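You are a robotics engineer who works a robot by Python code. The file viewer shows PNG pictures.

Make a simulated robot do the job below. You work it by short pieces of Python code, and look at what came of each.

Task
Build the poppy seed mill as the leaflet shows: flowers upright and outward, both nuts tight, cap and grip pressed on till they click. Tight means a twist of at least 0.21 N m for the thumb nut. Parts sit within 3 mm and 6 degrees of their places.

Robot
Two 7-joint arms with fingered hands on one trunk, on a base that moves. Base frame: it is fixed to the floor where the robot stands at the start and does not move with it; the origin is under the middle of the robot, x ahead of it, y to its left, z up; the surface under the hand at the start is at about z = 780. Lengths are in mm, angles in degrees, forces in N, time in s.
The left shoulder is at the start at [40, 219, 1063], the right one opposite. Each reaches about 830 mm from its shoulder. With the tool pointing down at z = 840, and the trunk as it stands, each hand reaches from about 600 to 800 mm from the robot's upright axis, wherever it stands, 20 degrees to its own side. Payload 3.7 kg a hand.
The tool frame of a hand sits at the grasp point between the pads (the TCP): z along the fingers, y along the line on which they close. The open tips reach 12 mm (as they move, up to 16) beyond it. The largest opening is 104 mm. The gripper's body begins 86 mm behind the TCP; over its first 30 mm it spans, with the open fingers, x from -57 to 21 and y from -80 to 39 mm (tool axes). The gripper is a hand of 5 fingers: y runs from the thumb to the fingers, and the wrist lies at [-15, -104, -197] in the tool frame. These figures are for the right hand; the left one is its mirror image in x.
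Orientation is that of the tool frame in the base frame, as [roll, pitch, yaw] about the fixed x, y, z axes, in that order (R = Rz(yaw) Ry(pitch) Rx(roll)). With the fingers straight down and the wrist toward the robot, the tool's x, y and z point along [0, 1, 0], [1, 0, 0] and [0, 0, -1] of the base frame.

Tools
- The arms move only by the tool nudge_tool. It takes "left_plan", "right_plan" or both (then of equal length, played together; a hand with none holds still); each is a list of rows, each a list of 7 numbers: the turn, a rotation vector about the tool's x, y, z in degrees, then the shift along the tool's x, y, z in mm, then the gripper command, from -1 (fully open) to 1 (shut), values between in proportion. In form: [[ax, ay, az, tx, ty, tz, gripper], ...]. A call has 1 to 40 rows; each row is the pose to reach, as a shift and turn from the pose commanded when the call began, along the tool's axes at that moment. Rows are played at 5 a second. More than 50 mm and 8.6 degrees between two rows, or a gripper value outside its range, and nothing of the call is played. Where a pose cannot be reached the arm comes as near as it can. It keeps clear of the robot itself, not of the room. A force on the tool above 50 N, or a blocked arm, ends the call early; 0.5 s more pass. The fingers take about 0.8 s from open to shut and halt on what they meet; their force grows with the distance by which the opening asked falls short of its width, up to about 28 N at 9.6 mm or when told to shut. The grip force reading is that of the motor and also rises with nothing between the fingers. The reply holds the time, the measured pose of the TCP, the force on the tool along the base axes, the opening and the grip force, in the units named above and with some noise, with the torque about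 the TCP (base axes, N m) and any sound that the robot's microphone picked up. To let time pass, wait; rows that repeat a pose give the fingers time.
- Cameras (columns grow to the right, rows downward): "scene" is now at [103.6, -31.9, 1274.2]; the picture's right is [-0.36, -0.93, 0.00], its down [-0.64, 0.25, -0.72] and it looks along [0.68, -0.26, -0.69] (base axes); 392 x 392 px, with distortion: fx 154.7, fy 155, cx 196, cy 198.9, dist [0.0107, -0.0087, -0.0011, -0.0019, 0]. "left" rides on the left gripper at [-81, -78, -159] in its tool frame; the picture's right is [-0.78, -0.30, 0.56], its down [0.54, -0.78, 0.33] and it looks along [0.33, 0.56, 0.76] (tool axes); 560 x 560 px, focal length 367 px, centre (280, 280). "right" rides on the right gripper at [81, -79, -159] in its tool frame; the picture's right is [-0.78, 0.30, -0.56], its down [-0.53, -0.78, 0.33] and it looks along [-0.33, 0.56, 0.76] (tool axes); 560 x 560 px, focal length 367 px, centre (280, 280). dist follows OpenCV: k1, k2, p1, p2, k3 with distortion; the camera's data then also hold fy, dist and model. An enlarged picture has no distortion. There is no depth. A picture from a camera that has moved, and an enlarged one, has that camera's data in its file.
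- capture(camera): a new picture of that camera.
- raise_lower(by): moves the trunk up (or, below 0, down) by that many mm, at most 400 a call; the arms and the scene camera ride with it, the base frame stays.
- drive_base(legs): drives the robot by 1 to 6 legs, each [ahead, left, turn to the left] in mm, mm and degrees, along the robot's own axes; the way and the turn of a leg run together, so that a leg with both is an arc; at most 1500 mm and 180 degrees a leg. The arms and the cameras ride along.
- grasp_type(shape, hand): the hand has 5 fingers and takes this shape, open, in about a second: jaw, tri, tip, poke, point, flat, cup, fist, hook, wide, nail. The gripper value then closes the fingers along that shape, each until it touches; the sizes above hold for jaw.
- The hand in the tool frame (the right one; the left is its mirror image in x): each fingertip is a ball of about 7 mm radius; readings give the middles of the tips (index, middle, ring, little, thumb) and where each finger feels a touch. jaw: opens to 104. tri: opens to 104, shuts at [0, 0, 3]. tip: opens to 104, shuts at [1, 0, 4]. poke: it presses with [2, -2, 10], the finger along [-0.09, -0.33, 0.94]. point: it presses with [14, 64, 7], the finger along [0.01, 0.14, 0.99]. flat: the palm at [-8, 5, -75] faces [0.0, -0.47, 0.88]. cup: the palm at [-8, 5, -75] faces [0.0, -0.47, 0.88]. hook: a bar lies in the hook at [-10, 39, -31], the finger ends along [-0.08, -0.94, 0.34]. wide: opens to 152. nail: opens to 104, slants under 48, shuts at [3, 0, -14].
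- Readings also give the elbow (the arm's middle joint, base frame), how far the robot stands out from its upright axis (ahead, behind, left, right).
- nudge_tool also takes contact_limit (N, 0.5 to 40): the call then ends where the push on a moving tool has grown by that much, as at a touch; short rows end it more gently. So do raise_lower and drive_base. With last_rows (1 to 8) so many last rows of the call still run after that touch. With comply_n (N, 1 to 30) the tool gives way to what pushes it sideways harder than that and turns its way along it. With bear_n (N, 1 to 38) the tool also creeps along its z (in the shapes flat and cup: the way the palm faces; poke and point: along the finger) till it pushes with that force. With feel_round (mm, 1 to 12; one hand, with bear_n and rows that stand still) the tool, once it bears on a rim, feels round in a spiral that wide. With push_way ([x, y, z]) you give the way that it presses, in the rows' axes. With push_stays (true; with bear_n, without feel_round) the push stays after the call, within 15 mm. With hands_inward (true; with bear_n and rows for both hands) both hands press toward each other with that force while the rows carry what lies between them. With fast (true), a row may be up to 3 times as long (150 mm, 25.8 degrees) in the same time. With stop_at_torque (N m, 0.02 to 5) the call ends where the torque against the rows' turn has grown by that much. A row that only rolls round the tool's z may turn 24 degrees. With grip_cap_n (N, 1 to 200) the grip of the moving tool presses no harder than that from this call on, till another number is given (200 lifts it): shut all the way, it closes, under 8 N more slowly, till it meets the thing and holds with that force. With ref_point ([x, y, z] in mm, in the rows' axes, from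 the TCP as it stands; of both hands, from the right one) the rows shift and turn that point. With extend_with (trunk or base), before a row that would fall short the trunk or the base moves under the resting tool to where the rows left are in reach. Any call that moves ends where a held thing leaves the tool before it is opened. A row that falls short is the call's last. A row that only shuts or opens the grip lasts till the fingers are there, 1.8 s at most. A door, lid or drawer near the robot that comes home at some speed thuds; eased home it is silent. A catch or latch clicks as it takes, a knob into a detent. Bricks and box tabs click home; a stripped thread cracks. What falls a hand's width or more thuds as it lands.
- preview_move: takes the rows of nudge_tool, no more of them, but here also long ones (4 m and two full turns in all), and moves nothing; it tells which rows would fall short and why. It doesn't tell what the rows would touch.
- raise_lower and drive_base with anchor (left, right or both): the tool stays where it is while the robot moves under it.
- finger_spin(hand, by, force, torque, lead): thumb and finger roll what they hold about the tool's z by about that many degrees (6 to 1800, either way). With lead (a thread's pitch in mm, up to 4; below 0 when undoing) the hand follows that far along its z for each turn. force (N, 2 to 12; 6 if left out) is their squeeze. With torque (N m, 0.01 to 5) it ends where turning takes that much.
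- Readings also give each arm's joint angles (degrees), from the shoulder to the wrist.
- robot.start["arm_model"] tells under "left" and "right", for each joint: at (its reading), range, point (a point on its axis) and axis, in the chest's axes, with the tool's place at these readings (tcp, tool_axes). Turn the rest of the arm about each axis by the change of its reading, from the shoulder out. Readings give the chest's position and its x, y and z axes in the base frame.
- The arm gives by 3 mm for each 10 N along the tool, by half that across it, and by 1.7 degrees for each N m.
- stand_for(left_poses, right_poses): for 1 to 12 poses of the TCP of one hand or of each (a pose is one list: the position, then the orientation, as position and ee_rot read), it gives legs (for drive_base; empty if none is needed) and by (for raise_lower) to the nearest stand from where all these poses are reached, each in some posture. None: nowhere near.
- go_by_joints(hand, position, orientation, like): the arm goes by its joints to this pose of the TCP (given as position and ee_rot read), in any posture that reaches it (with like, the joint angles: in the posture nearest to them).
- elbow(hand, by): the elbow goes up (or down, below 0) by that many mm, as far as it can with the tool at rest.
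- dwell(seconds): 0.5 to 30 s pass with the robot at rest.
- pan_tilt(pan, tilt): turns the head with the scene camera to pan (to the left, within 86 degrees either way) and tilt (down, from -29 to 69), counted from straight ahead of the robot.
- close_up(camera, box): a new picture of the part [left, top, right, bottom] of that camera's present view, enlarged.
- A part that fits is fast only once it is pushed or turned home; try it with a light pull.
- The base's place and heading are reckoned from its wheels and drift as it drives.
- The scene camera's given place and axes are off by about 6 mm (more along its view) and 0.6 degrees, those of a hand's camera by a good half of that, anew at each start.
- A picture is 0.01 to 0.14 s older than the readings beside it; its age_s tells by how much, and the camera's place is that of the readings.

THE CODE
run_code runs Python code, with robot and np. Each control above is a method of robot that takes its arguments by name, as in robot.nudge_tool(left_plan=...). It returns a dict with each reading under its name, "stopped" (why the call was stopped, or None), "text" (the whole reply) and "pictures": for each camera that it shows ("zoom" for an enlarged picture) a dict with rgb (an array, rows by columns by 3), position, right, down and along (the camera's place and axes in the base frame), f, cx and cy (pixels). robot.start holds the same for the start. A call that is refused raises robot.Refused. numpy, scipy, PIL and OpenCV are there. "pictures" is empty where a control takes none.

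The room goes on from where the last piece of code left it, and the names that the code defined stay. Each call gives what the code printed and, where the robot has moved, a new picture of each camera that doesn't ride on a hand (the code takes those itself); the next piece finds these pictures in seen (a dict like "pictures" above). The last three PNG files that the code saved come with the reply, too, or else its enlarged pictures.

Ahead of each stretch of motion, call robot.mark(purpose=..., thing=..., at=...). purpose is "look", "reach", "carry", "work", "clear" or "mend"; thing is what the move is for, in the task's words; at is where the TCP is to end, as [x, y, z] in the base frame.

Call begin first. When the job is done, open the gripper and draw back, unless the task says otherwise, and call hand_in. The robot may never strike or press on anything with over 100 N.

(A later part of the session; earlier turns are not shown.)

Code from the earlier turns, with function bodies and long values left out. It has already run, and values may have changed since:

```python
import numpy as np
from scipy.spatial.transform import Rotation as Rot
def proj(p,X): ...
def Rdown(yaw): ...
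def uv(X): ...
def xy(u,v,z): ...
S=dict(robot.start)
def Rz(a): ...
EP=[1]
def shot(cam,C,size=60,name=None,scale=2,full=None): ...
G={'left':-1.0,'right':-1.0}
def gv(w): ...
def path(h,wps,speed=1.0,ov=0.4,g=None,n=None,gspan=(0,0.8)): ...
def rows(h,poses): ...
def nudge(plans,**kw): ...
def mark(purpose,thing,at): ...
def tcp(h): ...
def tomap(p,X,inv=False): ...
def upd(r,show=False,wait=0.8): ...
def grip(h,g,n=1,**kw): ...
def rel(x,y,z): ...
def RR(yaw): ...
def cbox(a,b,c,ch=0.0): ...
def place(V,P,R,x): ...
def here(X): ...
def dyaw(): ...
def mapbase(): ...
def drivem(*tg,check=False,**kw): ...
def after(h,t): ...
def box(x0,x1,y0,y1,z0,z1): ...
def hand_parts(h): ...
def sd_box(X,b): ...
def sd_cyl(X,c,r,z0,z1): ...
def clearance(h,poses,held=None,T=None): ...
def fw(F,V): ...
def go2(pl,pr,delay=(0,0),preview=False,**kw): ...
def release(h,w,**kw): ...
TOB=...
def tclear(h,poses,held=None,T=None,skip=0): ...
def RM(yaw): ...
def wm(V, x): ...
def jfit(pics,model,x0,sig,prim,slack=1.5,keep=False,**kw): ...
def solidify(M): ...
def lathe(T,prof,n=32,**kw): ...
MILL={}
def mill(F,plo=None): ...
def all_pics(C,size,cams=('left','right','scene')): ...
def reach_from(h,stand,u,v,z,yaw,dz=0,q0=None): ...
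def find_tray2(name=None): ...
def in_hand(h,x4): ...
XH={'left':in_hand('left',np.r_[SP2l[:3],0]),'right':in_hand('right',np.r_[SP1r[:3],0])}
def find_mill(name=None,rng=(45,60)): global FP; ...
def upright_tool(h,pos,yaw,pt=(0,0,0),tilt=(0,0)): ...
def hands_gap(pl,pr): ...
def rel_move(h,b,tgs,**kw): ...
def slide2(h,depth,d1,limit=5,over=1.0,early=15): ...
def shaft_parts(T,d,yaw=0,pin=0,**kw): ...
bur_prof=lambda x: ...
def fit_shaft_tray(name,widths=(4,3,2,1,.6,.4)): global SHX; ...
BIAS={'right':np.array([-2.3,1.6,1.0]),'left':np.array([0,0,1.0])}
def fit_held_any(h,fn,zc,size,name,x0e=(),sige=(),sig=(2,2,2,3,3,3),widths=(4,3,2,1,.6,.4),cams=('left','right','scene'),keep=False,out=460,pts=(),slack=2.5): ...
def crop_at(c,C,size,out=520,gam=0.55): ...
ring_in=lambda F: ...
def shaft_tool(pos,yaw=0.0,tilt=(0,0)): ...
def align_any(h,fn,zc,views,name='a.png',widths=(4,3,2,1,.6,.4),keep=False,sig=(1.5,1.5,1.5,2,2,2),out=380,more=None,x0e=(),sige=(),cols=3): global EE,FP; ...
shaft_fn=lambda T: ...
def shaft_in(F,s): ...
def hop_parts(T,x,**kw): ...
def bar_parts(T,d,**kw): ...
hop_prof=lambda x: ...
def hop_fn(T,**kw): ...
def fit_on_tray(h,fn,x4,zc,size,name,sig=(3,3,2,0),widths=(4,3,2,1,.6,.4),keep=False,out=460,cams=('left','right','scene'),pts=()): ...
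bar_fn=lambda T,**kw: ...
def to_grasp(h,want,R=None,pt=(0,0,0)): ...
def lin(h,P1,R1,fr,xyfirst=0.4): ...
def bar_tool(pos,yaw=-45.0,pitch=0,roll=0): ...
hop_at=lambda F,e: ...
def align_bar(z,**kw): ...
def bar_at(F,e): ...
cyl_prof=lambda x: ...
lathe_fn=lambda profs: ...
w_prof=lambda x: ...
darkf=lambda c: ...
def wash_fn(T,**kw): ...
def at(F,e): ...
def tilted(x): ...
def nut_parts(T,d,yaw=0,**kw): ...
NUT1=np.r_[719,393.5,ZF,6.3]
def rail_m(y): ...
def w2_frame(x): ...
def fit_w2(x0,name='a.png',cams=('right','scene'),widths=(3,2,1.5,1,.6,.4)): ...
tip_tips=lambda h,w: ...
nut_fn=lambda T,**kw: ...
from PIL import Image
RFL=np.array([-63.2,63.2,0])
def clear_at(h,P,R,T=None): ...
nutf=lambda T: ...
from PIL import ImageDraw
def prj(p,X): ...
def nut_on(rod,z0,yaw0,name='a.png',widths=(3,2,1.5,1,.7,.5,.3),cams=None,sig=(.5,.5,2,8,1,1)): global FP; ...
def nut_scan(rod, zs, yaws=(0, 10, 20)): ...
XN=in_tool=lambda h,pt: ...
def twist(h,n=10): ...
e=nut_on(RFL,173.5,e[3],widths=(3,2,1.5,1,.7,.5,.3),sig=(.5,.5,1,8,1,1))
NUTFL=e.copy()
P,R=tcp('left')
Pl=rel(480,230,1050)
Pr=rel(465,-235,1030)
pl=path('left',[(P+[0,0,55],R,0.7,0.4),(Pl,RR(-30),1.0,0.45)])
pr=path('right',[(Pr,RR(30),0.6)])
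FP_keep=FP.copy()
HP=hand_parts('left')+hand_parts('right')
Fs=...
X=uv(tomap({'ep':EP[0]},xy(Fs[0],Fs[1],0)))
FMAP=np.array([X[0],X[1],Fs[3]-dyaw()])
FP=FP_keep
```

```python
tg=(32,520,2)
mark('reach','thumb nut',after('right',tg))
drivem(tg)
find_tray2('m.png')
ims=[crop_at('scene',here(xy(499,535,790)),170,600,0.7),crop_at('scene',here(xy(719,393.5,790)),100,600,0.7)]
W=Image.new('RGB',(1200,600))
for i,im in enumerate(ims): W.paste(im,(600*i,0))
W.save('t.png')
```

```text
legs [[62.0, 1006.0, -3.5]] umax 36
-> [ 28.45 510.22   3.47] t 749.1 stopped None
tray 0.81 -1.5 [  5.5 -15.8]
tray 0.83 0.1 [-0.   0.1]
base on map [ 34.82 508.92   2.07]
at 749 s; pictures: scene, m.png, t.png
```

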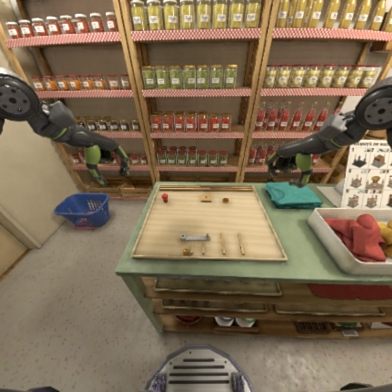

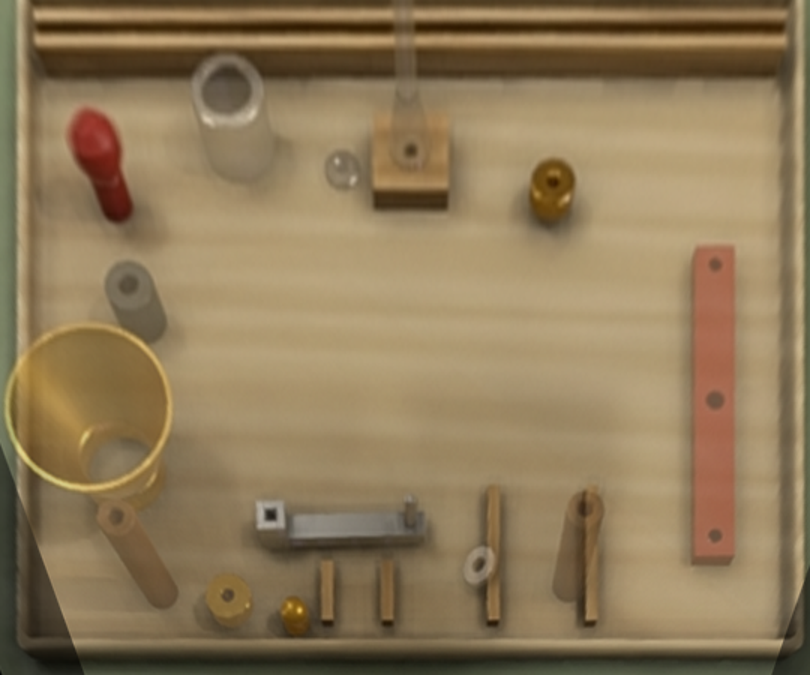

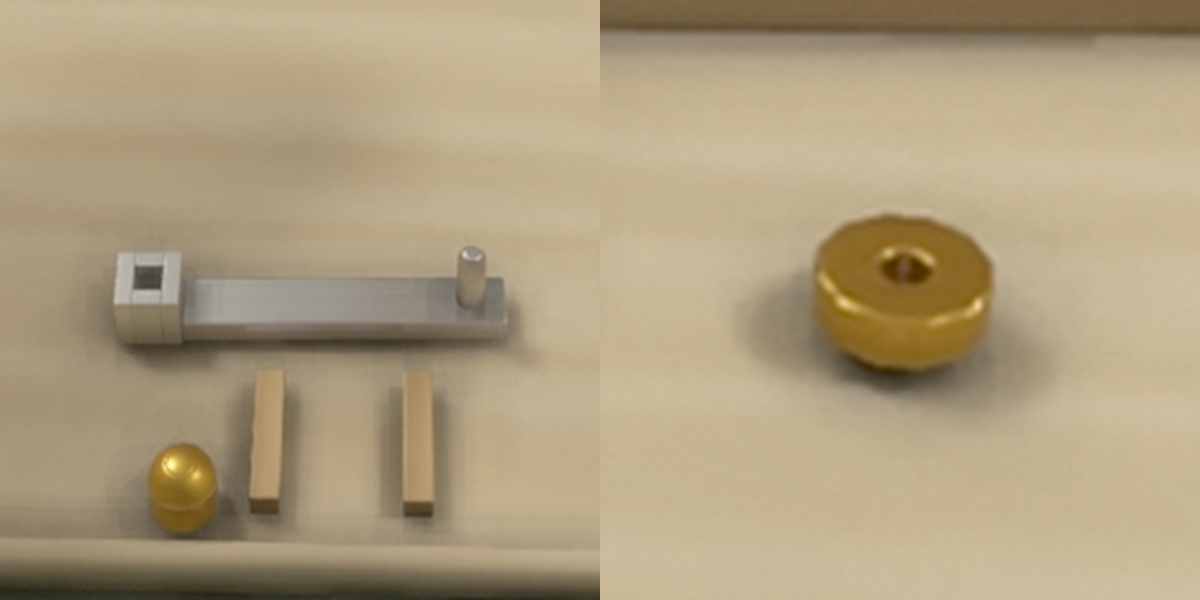

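```python
def crank_parts(T,d,**kw):
    a,h,s,w,t,L,Lp,rp,zp,z0=d
    sq=np.array([[1,1,0],[-1,1,0],[-1,-1,0],[1,-1,0]],float)
    return [dict(V=T(cbox(a,a,h,0.4)+[0,0,h/2]),solid=True,grp='c',**kw),
            dict(V=T(sq*s/2+[0,0,h]),kind='loop',grp='c',**kw),
            dict(V=T(cbox(w,L-a/2+3,t,0.4)+[0,-(L+a/2-3)/2,z0+t/2]),solid=True,**kw),
            lathe(lambda V:T(V+[0,-Lp,0]),[(rp,z0+t-1),(rp,zp-.8),(rp-.8,zp)],n=24,**kw)]
p=shot('scene',here(xy(499,535,790)),170); Image.fromarray(p['rgb']).resize((784,784)).save('t.png')
CD=np.array([19,19,8.4,16,8,100,91,3.7,27,0.])
x=jfit([p],lambda x:solidify(crank_parts(lambda V:wm(V,x[:4]),x[4:])),np.r_[497,580,783.5,0,CD],np.r_[4,4,0.01,3,2,3,1,2,2,4,4,1,4,0.01],'scene',name='c.png',widths=(10,8,6,4,3,2,1.5,1,.7),size=800)
CR=x[:4].copy(); CD=x[4:].copy()
```

```text
fit n=137 med=0.39 x [494.1  577.03 783.5    1.76  17.82  22.1    8.27  18.34   9.91  99.82  89.69   4.08  24.74   0.  ] off [] 
   sd [0.22 0.12 0.01 0.13 0.26 0.37 0.27 0.51 0.64 0.22 0.21 0.18 0.65 0.01]
at 749 s; pictures: t.png, c.png
```

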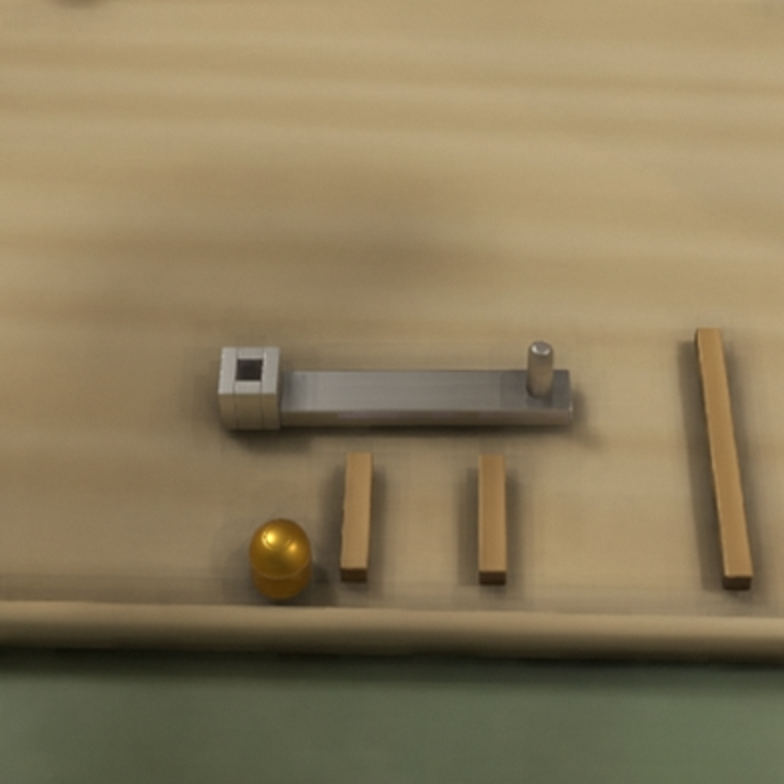

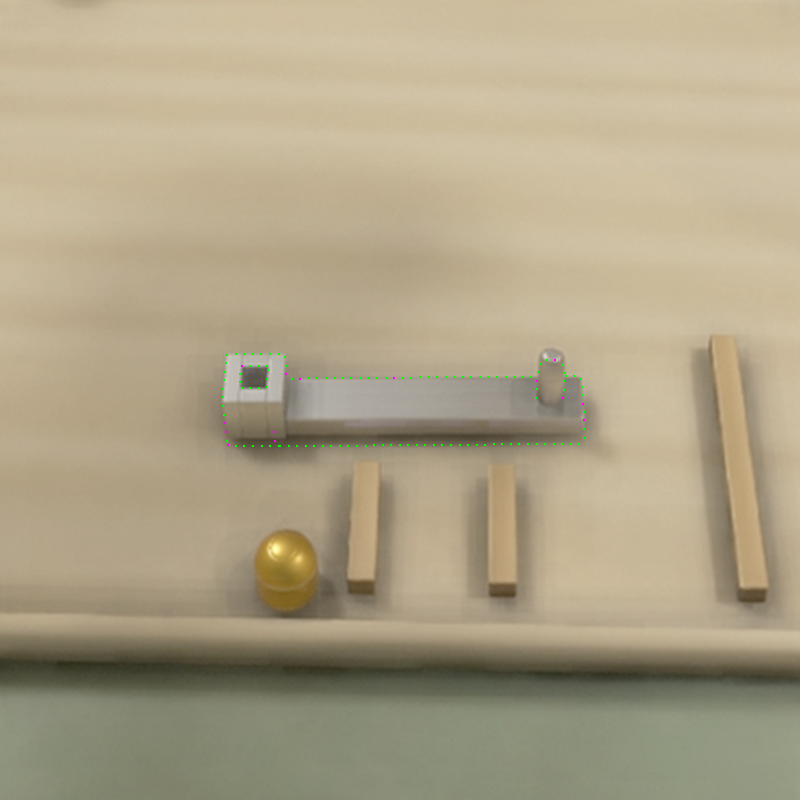

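```python
CR=np.array([496.5,577.2,783.5,1.0]); CD=np.array([18,19,8.3,15,7,99.8,89.7,3.8,25,0.])
xn=jfit([shot('scene',here(xy(719,393.5,790)),100)],lambda x:solidify(nut_fn(lambda V:wm(V,x))),np.array([719,393.5,783.5,6.3]),np.array([3,3,0.01,3]),'scene',name='n2.png',widths=(8,6,4,3,2,1.5,1,.7),size=500)
for k in ('nut2',): TOB.pop(k,None)
TOB['supports']=lambda q: np.min([sd_box(q,box(432,472,v_-5,v_+5,783,792)) for v_ in (545,505)],0)
TOB['nut1']=lambda q: sd_cyl(q,xn[:2],15,783,799)
Rl=RM(CR[3]); Pl=wm([[0,0,13+3.6+42]],CR)[0]
Rr=RM(21.3); Pr=wm([[0,0,13.8+38]],xn)[0]
mark('reach','thumb nut',Pr)
upd(robot.grasp_type(shape='tip',hand='right')); G['right']=-1
pl=path('left',[(Pl+[0,0,30],Rl,0.9,0.5),(Pl,Rl,0.7,0.6)],g=gv(42)); pr=path('right',[(Pr+[0,0,30],Rr,0.9,0.5),(Pr,Rr,0.7,0.6)],g=gv(46))
print(len(pl),len(pr),hands_gap(pl,pr)); tclear('left',pl); tclear('right',pr); go2(pl,pr,preview=True)
```

```text
fit n=38 med=0.35 x [718.02 393.64 783.5    7.29] off [] 
   sd [0.2  0.16 0.01 2.2 ]
12 13 126.4
clearance {}
clearance {}
13 every row is in reach
at 750 s; pictures: scene, n2.png
```

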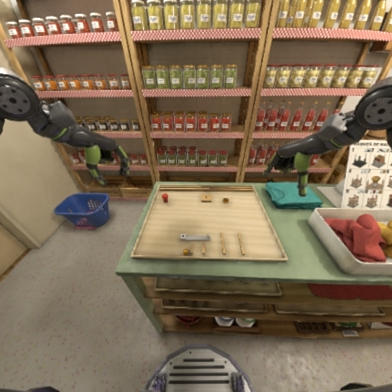

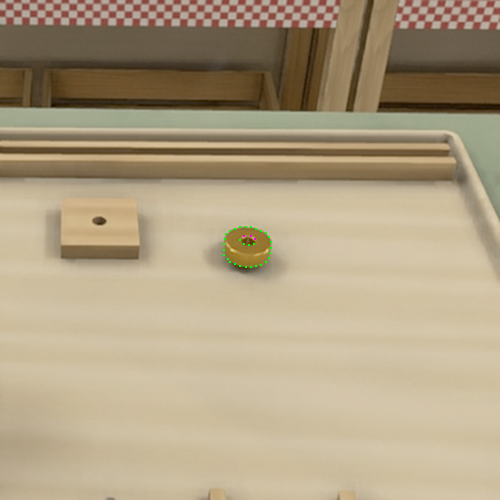

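```python
go2(pl,pr)
xn=fit_on_tray('right',nut_fn,xn,(0,0,10),70,'n2.png',sig=(3,3,3,5),widths=(8,6,4,3,2,1.5,1,.6,.4),cams=('right',))
ims=[crop_at('left',wm([[0,-45,8]],CR)[0],150,800,0.7),crop_at('left',wm([[0,0,10]],CR)[0],45,800,0.7)]
W=Image.new('RGB',(1600,800))
for i,im in enumerate(ims): W.paste(im,(800*i,0))
W.save('t.png')
```

```text
left t=753.1 uvz=[405.32 658.17 840.08] yaw=10.5 zaxis=[ -0.2  -0.  -57.3] F=[-0.8   0.12  0.7 ] M=[0.0, 0.0, -0.01] w=41.9 gf=0.1 stop=None
right t=753.1 uvz=[655.24 514.46 836.49] yaw=30.8 zaxis=[ -0.   -0.1 -57.3] F=[-0.19 -0.07  0.4 ] M=[-0.028, -0.011, -0.01] w=56.8 gf=4.3 stop=None
  | left joints allow a turn about the tool's z of: [230.0, -100.0]
  | right joints allow a turn about the tool's z of: [80.0, -40.0]
fit n=149 med=0.35 x [718.35 394.13 785.12   7.07] off [] 
   sd [0.07 0.04 0.13 0.29]
right origin in tool [ 0.15 -0.17 51.37] x axis in tool 104.3
at 753 s; pictures: scene, n2.png, t.png
```

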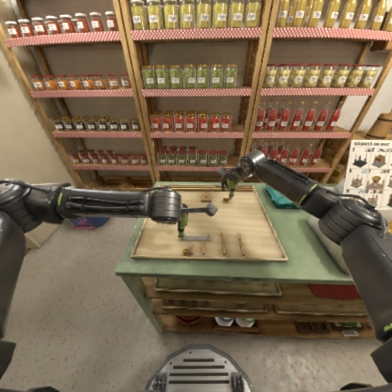

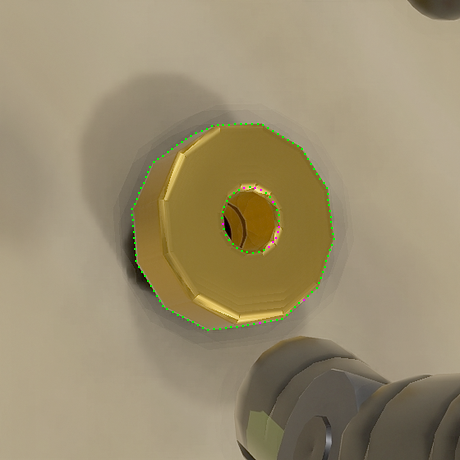

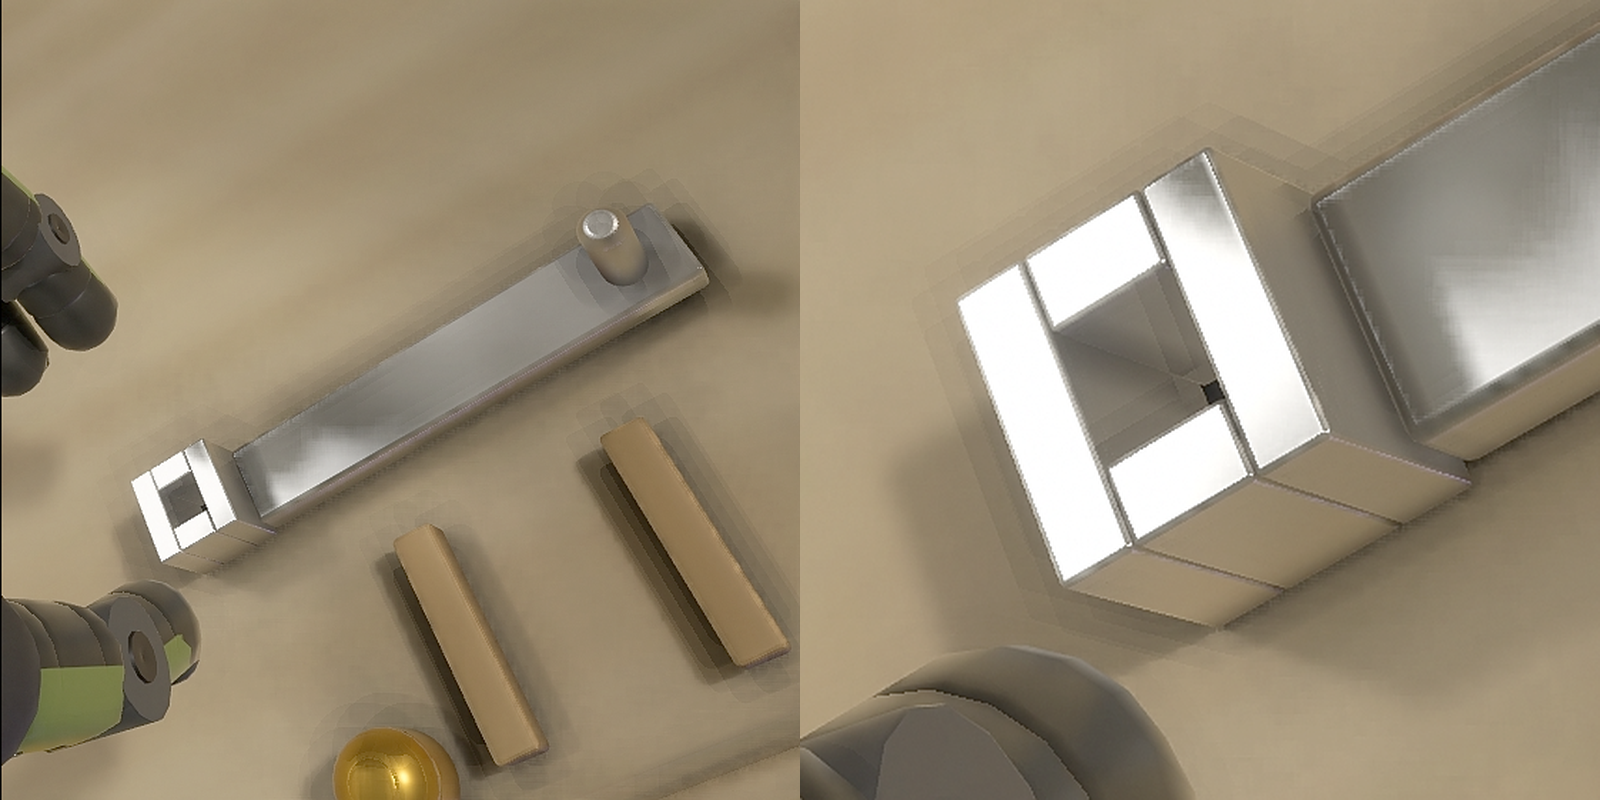

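```python
HP=hand_parts('left')+hand_parts('right')
pics=[shot('left',wm([[0,-45,8]],CR)[0],150),shot('left',wm([[0,0,10]],CR)[0],45),shot('left',wm([[0,-90,12]],CR)[0],45),shot('scene',wm([[0,-45,8]],CR)[0],150)]
x=jfit(pics,lambda x:solidify(crank_parts(lambda V:wm(V,x[:4]),x[4:])+HP),np.r_[CR[:2],784.5,CR[3],CD],np.r_[3,3,1,2,1,1.5,.5,1.5,1.5,2,2,.6,3,0.01],'left',slack=3,name='c.png',widths=(12,9,7,5,4,3,2,1.5,1,.7,.5),size=600,cols=2)
```

```text
fit n=641 med=0.34 x [496.7  576.48 784.47   1.49  18.    17.57   8.65  15.78   6.4   99.92  89.89   4.    24.91   0.  ] off [array([0.2 , 0.92, 0.91])] 
   sd [0.31 0.33 0.83 0.02 0.08 0.13 0.05 0.1  0.19 0.39 0.35 0.03 0.19 0.01]
at 753 s; pictures: c.png
```

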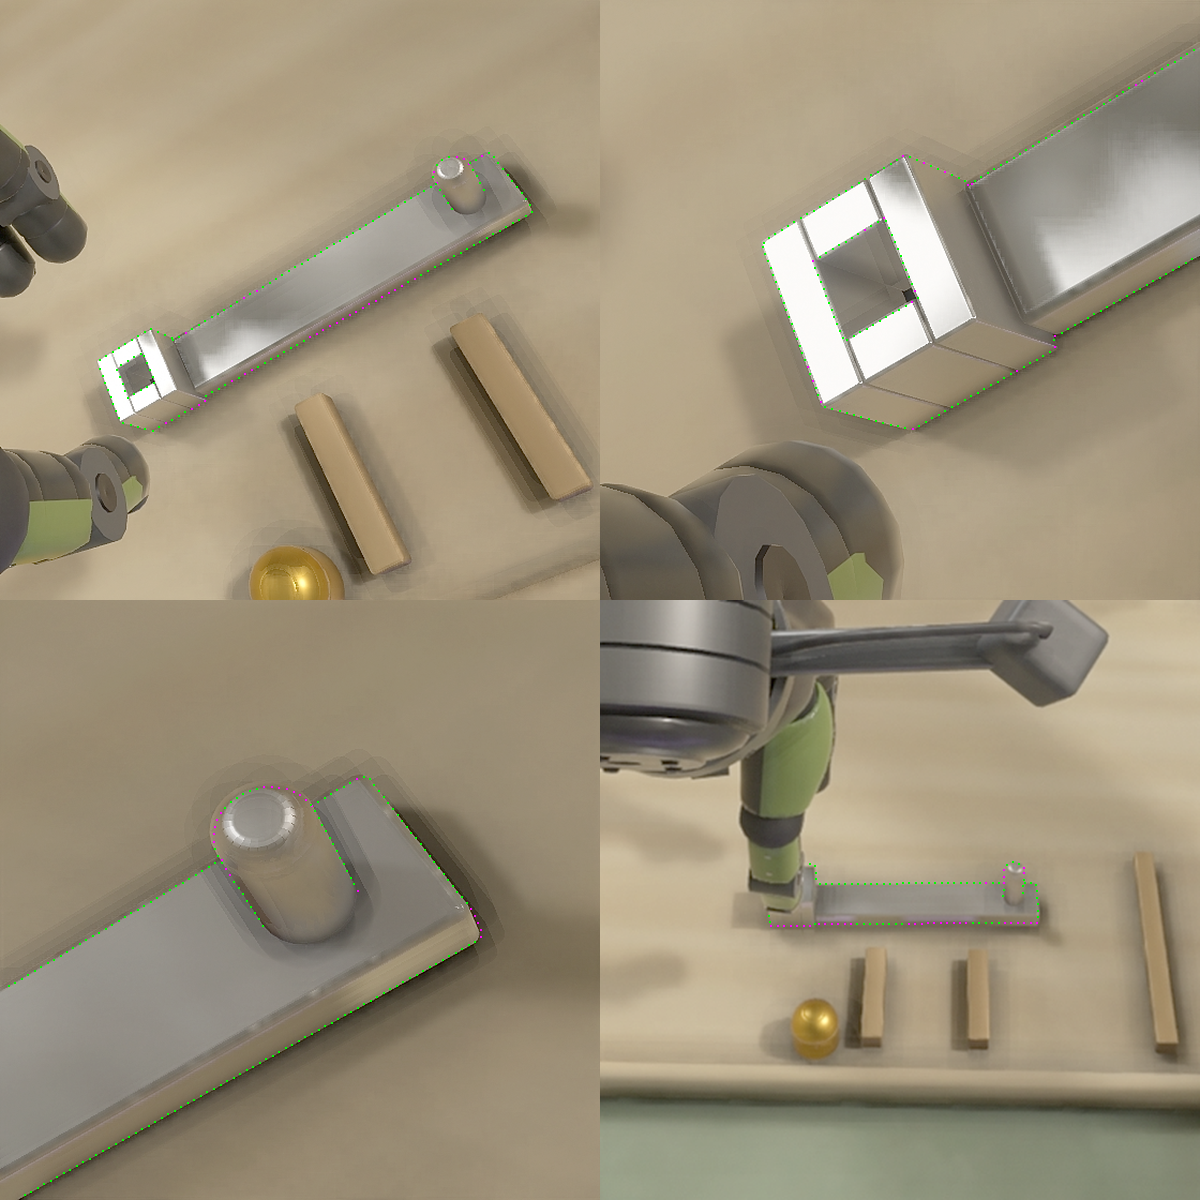

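```python
CR=x[:4].copy(); CD=np.array([18,17.7,8.6,15.9,6.2,99.9,89.9,4,24.9,0.]); crank_fn=lambda T,**kw:crank_parts(T,CD,**kw)
XH['left']=in_hand('left',CR); print(XH['left'],S['left_fingertips'],S['right_fingertips'])
Pl,Rl=to_grasp('left',(0,-0.3,15.5),RM(CR[3])); Pr,Rr=to_grasp('right',np.array([0,0,13.0])+BIAS['right'],RM(22))
G['right']=gv(46)
pl=lin('left',Pl,Rl,(0.25,0.55,0.8,0.95,1.0)); pr=lin('right',Pr,Rr,(0.25,0.55,0.8,0.95,1.0))
TOB['crank']=lambda q: np.minimum(np.minimum(sd_box(q,box(489,506,476,570,783,790)),sd_box(q,box(487.7,505.7,567.5,585.5,783,801.5))),sd_cyl(q,(499,486.6),4,783,808.5))
tclear('left',pl); tclear('right',pr,T=tip_tips('right',46))
mark('reach','crank and thumb nut',Pl)
go2(pl,pr,contact_limit=4,grip_cap_n=8)
xn=fit_on_tray('right',nut_fn,xn,(0,0,10),70,'n2.png',sig=(2,2,2,3),widths=(4,3,2,1.5,1,.6,.4),cams=('right',))
CR=fit_on_tray('left',crank_fn,CR,(0,0,10),60,'c.png',sig=(2,2,2,1),widths=(4,3,2,1.5,1,.6,.4),cams=('left',),pts=[((0,-55,6),130,('left',))])
def tips_pic(h,bias=(0,0,0),size=75,pt=(0,0,5),out=600):
    P,R=tcp(h); p=shot(h,P+R@np.array(pt,float),size); k=out/p['rgb'].shape[0]; im=Image.fromarray((255*(p['rgb']/255)**.6).astype(np.uint8)).resize((out,out)); d=ImageDraw.Draw(im)
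    for t in np.array(S[h+'_fingertips']):
        X=P+R@(t+bias); q=proj(p,X)[0]*k; r=7*p['f']/np.linalg.norm(X-p['position'])*k; d.ellipse([q[0]-r,q[1]-r,q[0]+r,q[1]+r],outline=(255,0,0))
    return im
W=Image.new('RGB',(1200,600)); W.paste(tips_pic('left',BIAS['left']),(0,0)); W.paste(tips_pic('right',BIAS['right']),(600,0)); W.save('t.png'); print(S['left_fingertips'],S['right_fingertips'])
```

```text
[ -0.23   1.47  55.6  127.61 126.68  -0.26] [[-7.8, 28.6, 3.9], [8.2, 28.2, 4.2], [24.8, -7.4, -55.9], [35.4, -7.5, -62.0], [-1.2, -29.0, 3.3]] [[0.1, 37.7, 4.3], [-8.7, -4.5, -47.9], [-25.5, -7.5, -54.7], [-37.4, -7.9, -62.1], [0.6, -31.1, 3.8]]
clearance {('hand', 'crank'): (11.7, 5), ('hand', 'cap'): (7.7, 5), ('hand', 'floor'): (4.8, 5), ('hand', 'supports'): (17.0, 5)}
clearance {('hand', 'nut1'): (6.0, 5), ('hand', 'floor'): (6.4, 5)}
left t=755.5 uvz=[407.4  658.16 801.86] yaw=10.5 zaxis=[  0.3   0.  -57.3] F=[0.36 0.46 0.2 ] M=[-0.013, 0.006, 0.01] w=41.9 gf=0.0 stop=None
right t=755.5 uvz=[653.32 513.87 801.92] yaw=31.2 zaxis=[  0.4   0.1 -57.3] F=[-0.11 -0.26 -0.6 ] M=[-0.007, 0.019, -0.02] w=44.6 gf=0.1 stop=None
  | left joints allow a turn about the tool's z of: [230.0, -100.0]
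  | right joints allow a turn about the tool's z of: [80.0, -40.0]
fit n=143 med=0.38 x [717.1  394.3  785.99   6.72] off [] 
   sd [0.07 0.04 0.11 0.31]
right origin in tool [ 0.25  0.5  15.93] x axis in tool 105.1
fit n=392 med=0.47 x [496.45 576.77 785.74   1.83] off [] 
   sd [0.02 0.02 0.05 0.02]
left origin in tool [ 0.47 -1.15 16.12] x axis in tool 89.3
[[-7.8, 28.6, 3.9], [8.2, 28.2, 4.2], [24.8, -7.4, -55.9], [35.4, -7.5, -62.0], [-1.2, -29.0, 3.3]] [[0.3, 30.4, 3.7], [-8.8, -4.0, -47.2], [-25.5, -7.5, -54.7], [-35.9, -8.6, -61.9], [-0.3, -30.2, 2.9]]
at 755 s; pictures: scene, n2.png, c.png, t.png
```

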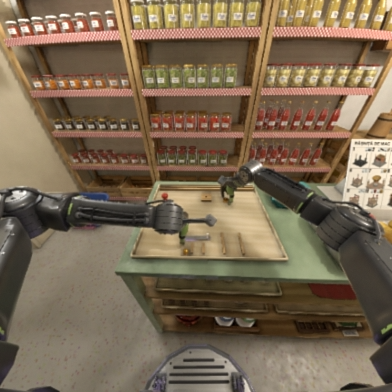

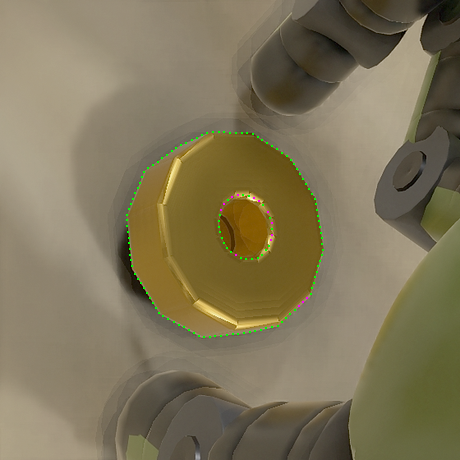

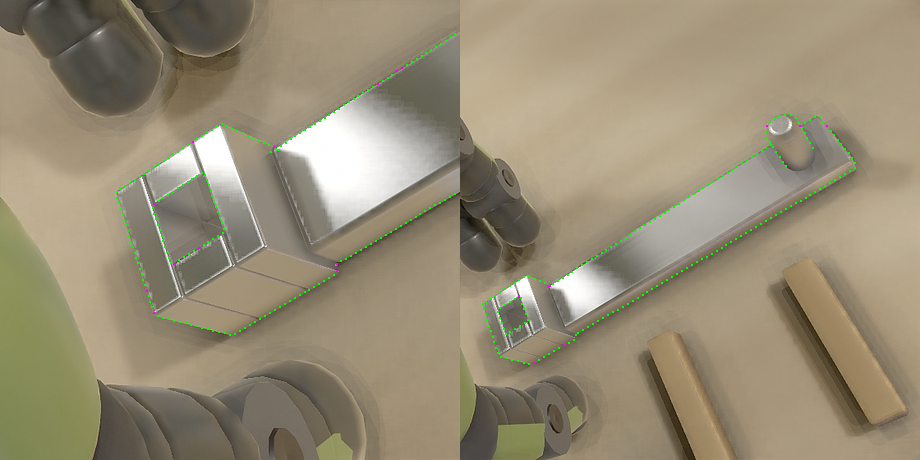

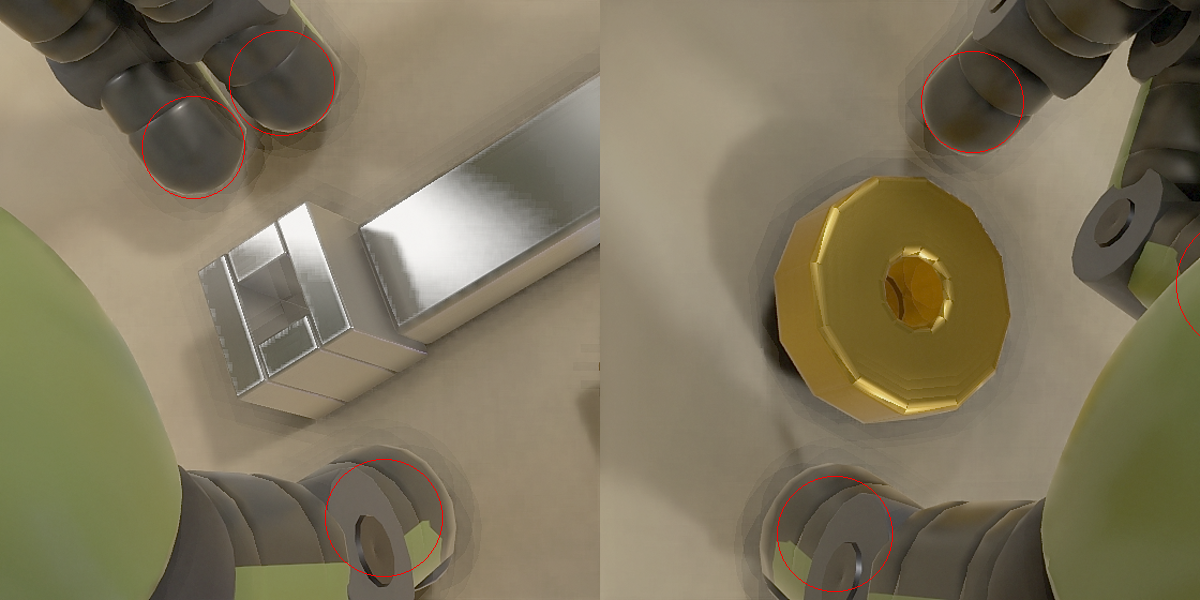

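```python
mark('reach','thumb nut',tcp('right')[0])
nudge({'right':[[0,0,0,1.6,-0.3,0,gv(46)],[0,0,0,1.6,-0.3,0,1.0]]},grip_cap_n=8); print(S['right_fingertips'])
mark('reach','crank',tcp('left')[0])
grip('left',1.0,grip_cap_n=16)
XH['right'][:3]-=[1.6,-0.3,0]
fit_held_any('right',lambda T,e:nut_fn(T),(0,0,10),75,'n2.png',sig=(1.5,1.5,1,3,3,3),widths=(4,3,2,1.5,1,.6,.4),cams=('right',))
fit_held_any('left',lambda T,e:crank_fn(T),(0,0,10),60,'c.png',sig=(1.5,1.5,1,2,2,2),widths=(4,3,2,1.5,1,.6,.4),cams=('left',),pts=[((0,-55,6),130,('left',))])
```

```text
right t=757.0 uvz=[653.76 515.2  800.61] yaw=31.2 zaxis=[  0.3   0.1 -57.3] F=[ 0.56  0.22 -0.1 ] M=[-0.048, 0.014, 0.03] w=24.2 gf=7.8 stop=None
  | right_touch: [[1.0, 12.9, 3.5], -, -, -, [0.4, -14.6, 2.8]]
  | right joints allow a turn about the tool's z of: [80.0, -40.0]
[[-0.1, 17.2, 4.3], [-9.0, -3.6, -48.7], [-25.2, -6.7, -56.9], [-35.6, -7.8, -63.2], [-0.3, -21.2, 3.0]]
left t=758.5 uvz=[407.4  657.65 800.11] yaw=10.5 zaxis=[  0.2   0.1 -57.3] F=[ 0.17 -0.15  0.1 ] M=[0.019, 0.007, 0.0] w=12.4 gf=15.8 stop=None
  | left_mean force: [-0.02, 0.02, 0.1]
  | left_touch: [[-7.5, 8.9, 3.6], [9.3, 8.7, 4.4], -, -, [-0.3, -9.1, 3.0]]
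  | right_mean force: [0.07, -0.09, -0.31]
  | right_touch: [[0.3, 12.7, 3.6], -, -, -, [0.8, -16.1, 2.6]]
  | left joints allow a turn about the tool's z of: [230.0, -100.0]
  tips [[-8.7, 13.3, 4.8], [8.2, 12.8, 4.8], [25.2, -7.1, -57.6], [36.5, -8.4, -63.4], [0.9, -13.5, 3.7]]
fit n=91 med=0.41 x [-1.22 -0.71 -0.86  0.78 -0.06  1.83] off [] 
   sd [0.12 0.12 0.23 0.34 0.31 0.53]
right in hand [-2.43  0.13 15.06] axis in tool (deg) [-0.83  0.11] in room [ 0.23 -0.76] yaw 17.9
fit n=260 med=0.51 x [ 0.53  0.61 -0.98 -0.51 -0.02  1.32] off [] 
   sd [0.03 0.04 0.07 0.13 0.13 0.08]
left in hand [ 0.91 -0.54 15.14] axis in tool (deg) [0.49 0.25] in room [-0.04  0.47] yaw 12.5
at 758 s; pictures: scene, n2.png, c.png
```

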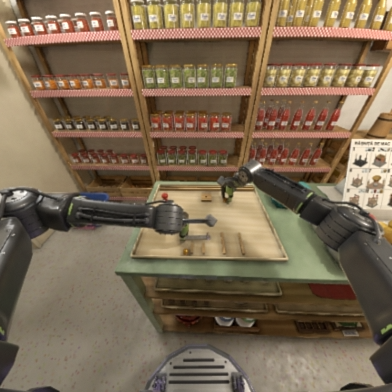

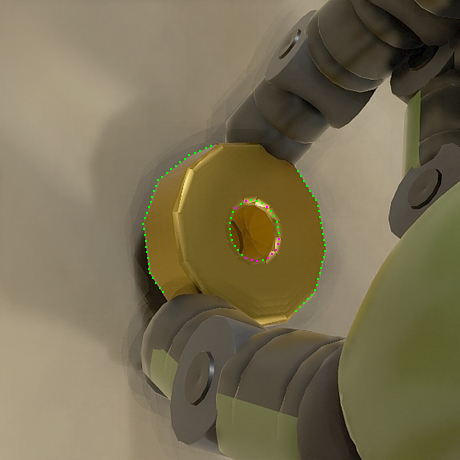

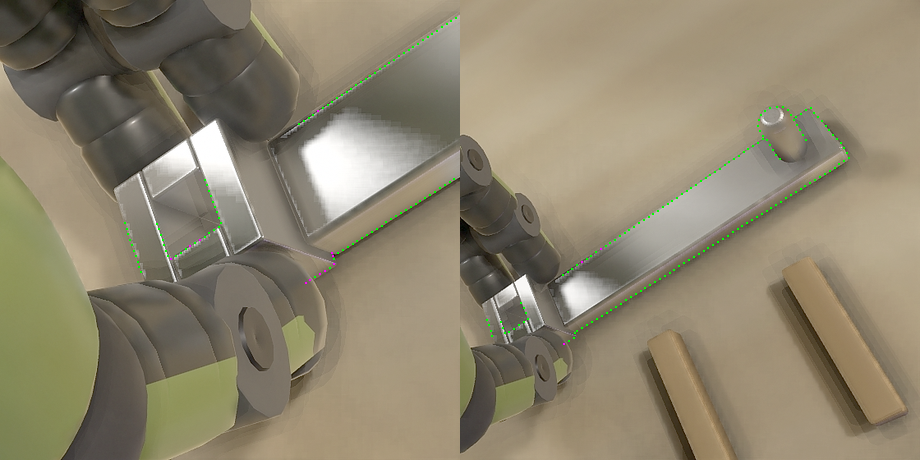

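```python
Pl,Rl=tcp('left'); Pr,Rr=tcp('right')
mark('carry','crank and thumb nut',Pl+[0,0,25])
go2([(Pl+[0,0,z],Rl,1) for z in (4,12,21,25)],[(Pr+[0,0,z],Rr,1) for z in (4,12,21,25)])
fit_held_any('left',lambda T,e:crank_fn(T),(0,0,10),60,'c.png',sig=(1,1,1,4,2,2),widths=(8,6,4,3,2,1.5,1,.6,.4),cams=('left',),pts=[((0,-55,6),130,('left',))]); print(S['left_fingertips'])
```

```text
left t=759.7 uvz=[407.4  657.54 826.94] yaw=10.5 zaxis=[  0.3   0.2 -57.3] F=[-0.07  0.73 -1.1 ] M=[0.054, -0.001, 0.01] w=11.3 gf=16.0 stop=None
right t=759.7 uvz=[651.1  515.92 825.55] yaw=31.3 zaxis=[  0.1  -0.  -57.3] F=[-0.43 -0.27 -0.4 ] M=[0.006, 0.013, 0.03] w=23.5 gf=8.0 stop=None
  | left_touch: [[-6.9, 10.8, 6.5], [6.7, 9.3, 3.3], -, -, [-0.4, -6.9, 3.0]]
  | right_touch: [[-0.3, 13.3, 3.5], -, -, -, [-0.3, -15.0, 3.1]]
  | left joints allow a turn about the tool's z of: [230.0, -100.0]
  | right joints allow a turn about the tool's z of: [80.0, -40.0]
fit n=224 med=0.56 x [-0.17 -0.5  -3.48  7.65  2.59  8.57] off [] 
   sd [0.1  0.1  0.19 0.21 0.14 0.13]
left in hand [ 2.02 -1.63 11.57] axis in tool (deg) [-6.8   3.66] in room [ 4.52 -6.19] yaw 21.3
[[-8.3, 11.4, 4.2], [7.8, 12.8, 4.2], [24.4, -5.1, -66.3], [37.8, -5.1, -70.8], [-1.5, -12.9, 2.3]]
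at 760 s; pictures: scene, c.png
```

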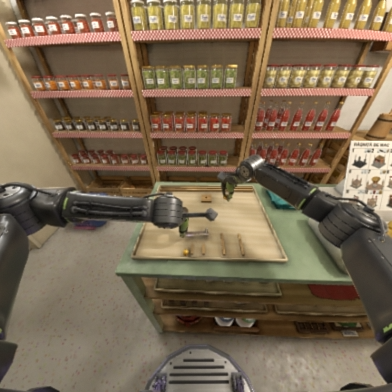

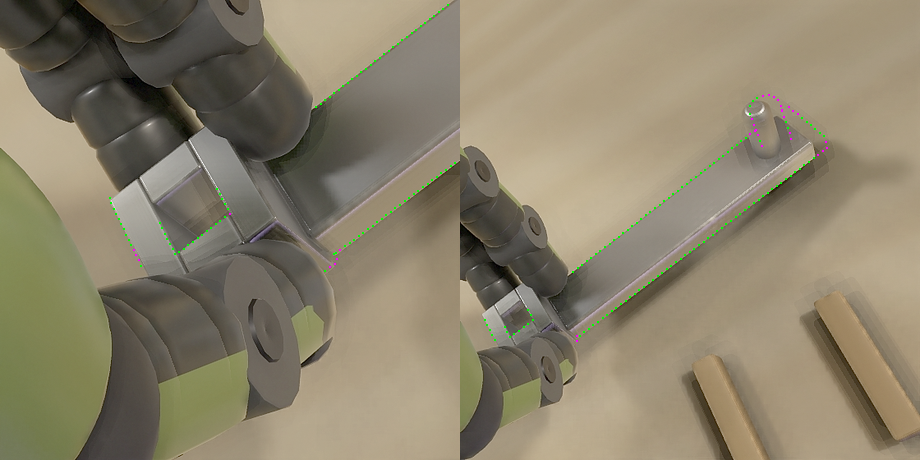

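```python
XL0=XH['left'].copy()
fit_held_any('left',lambda T,e:crank_fn(T),(0,0,10),60,'c.png',sig=(2,2,3,6,4,4),widths=(14,10,8,6,4,3,2,1.5,1,.6,.4),cams=('left',),pts=[((0,-55,6),130,('left','scene')),((0,-90,12),50,('left',))])
P,R=tcp('left'); print('end z',place(np.array([[0,-100,0.],[0,0,0]]),P,R,XH['left']))
```

```text
fit n=430 med=0.56 x [ 2.88  2.66  4.69  1.19 -1.75  0.07] off [array([-2.16,  0.32,  2.73])] 
   sd [0.04 0.06 0.1  0.1  0.11 0.06]
left in hand [ 5.16  1.3  16.24] axis in tool (deg) [-8.29  2.15] in room [ 3.31 -7.92] yaw 21.1
end z [[619.42 372.22 795.74]
 [619.53 471.09 810.72]]
at 760 s; pictures: c.png
```

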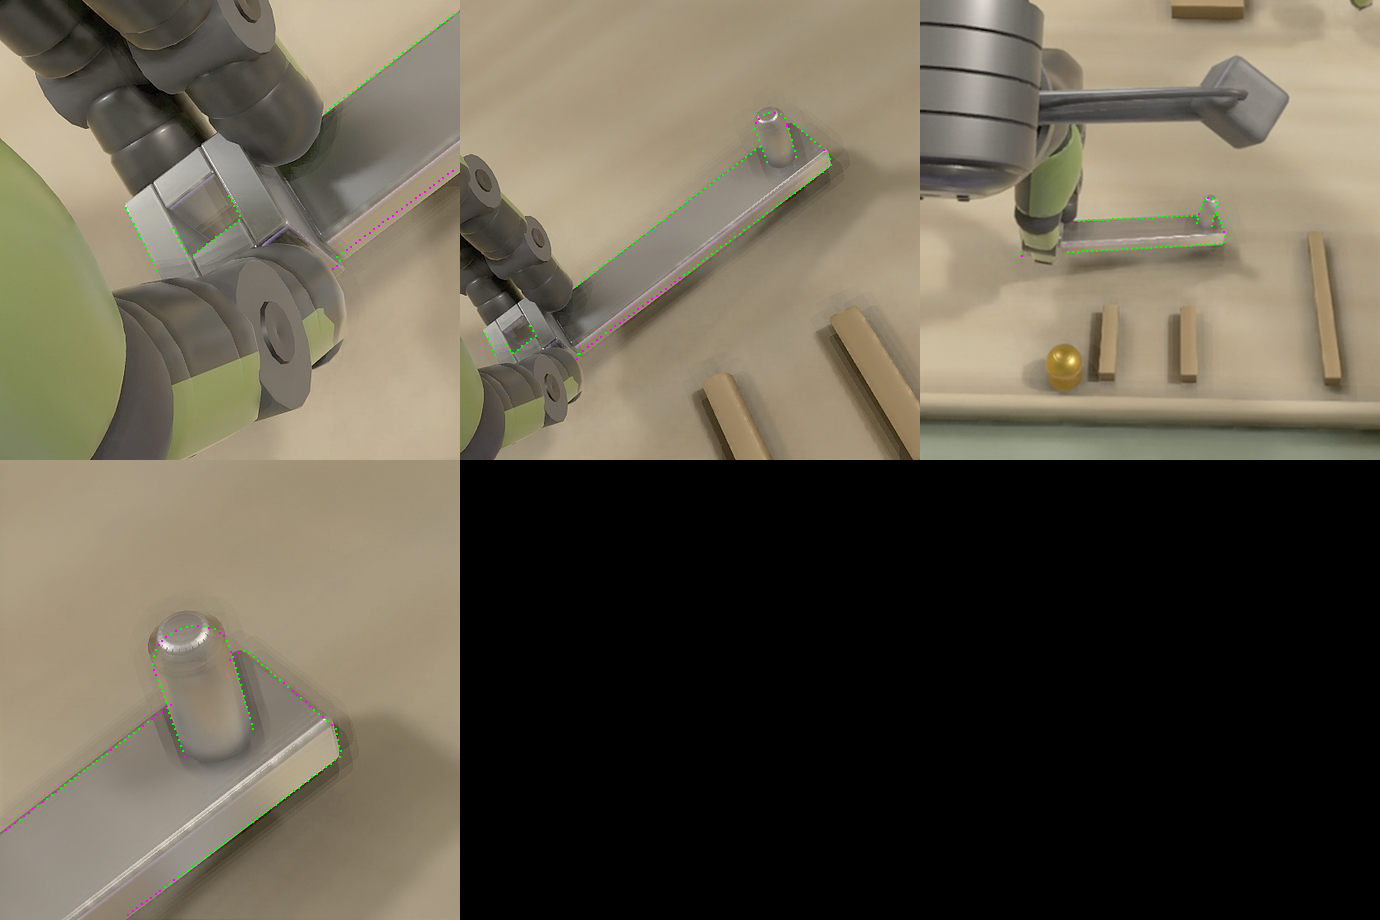

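```python
P,R=tcp('left')
mark('mend','crank',P-[0,0,26])
nudge({'left':rows('left',[(P-[0,0,z],R,1) for z in (5,10,15,19,22,24.5,26.5)])},contact_limit=3)
print(S['left_fingertips'])
W=Image.new('RGB',(1200,600)); W.paste(crop_at('left',wm([[0,-45,8]],CR)[0],150,600,0.7),(0,0)); W.paste(crop_at('scene',wm([[0,-45,8]],CR)[0],150,600,0.7),(600,0)); W.save('t.png')
```

```text
left t=761.9 uvz=[407.53 658.82 801.43] yaw=10.7 zaxis=[  0.4  -0.1 -57.3] F=[ 0.54 -0.01  0.  ] M=[-0.052, -0.031, 0.05] w=11.3 gf=16.1 stop=stopped in row 7 (left hand): the force on the tool changed by as much as was asked; the commanded pose now lies on the row's line, as far along as the tool got
  | left_touch: [[-7.7, 10.9, 9.6], [7.4, 8.6, 3.8], -, -, [1.1, -8.0, 3.2]]
  | right_touch: [[0.8, 12.8, 4.8], -, -, -, [-0.9, -14.7, 3.1]]
  | left joints allow a turn about the tool's z of: [230.0, -100.0]
  | stopped in row 7 (left hand): the force on the tool changed by as much as was asked; the commanded pose now lies on the row's line, as far along as the tool got
[[-8.4, 11.4, 3.6], [7.8, 12.8, 4.2], [24.4, -5.1, -66.3], [37.8, -5.1, -70.8], [-0.5, -13.0, 2.0]]
at 762 s; pictures: scene, t.png
```

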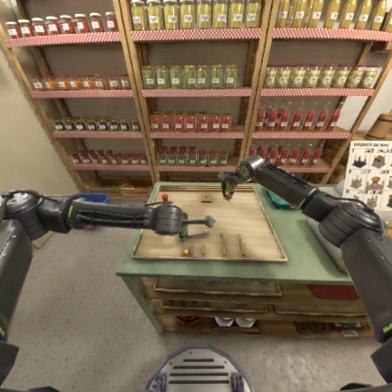

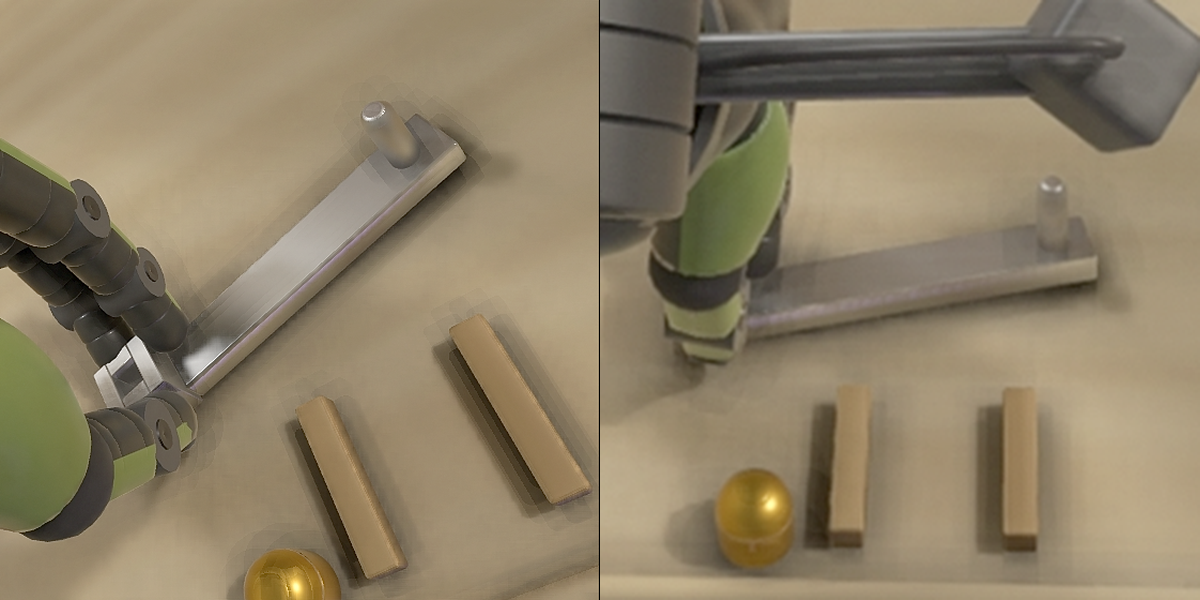

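```python
nudge({'left':[[0,0,0,0,0,0,gv(36)]]})
CR=fit_on_tray('left',crank_fn,CR+[0,0,0,10],(0,0,10),60,'c.png',sig=(3,3,1,4),widths=(14,10,8,6,4,3,2,1.5,1,.6,.4),cams=('left',),pts=[((0,-55,6),130,('left','scene'))])
print(CR)
def Rlean(Rc,lean):  # Rc: crank axes; left tool with y along the arm, leaning toward the robot
    return Rc@Rot.from_euler('y',-lean,degrees=True).as_matrix()@Rdown(-90)
print(np.round(Rlean(np.eye(3),25),2))
```

```text
left t=763.4 uvz=[407.09 657.47 800.95] yaw=10.6 zaxis=[  0.3  -0.1 -57.3] F=[ 0.33 -0.3  -0.1 ] M=[-0.001, 0.032, 0.0] w=37.1 gf=0.1 stop=None
  | left_mean force: [-0.04, 0.19, 0.13]
  | right_mean force: [0.0, -0.2, -0.49]
  | right_touch: [[1.2, 12.9, 4.3], -, -, -, [-0.9, -15.1, 3.1]]
  | left joints allow a turn about the tool's z of: [230.0, -100.0]
fit n=452 med=0.58 x [497.06 579.66 784.38  12.24] off [array([ 4.59,  2.36, -3.9 ])] 
   sd [0.03 0.03 0.05 0.03]
left origin in tool [ 4.   -0.04 16.56] x axis in tool 79.0
[497.06 579.66 784.38  12.24]
[[ 0.91  0.    0.42]
 [ 0.   -1.    0.  ]
 [ 0.42  0.   -0.91]]
at 763 s; pictures: scene, c.png
```

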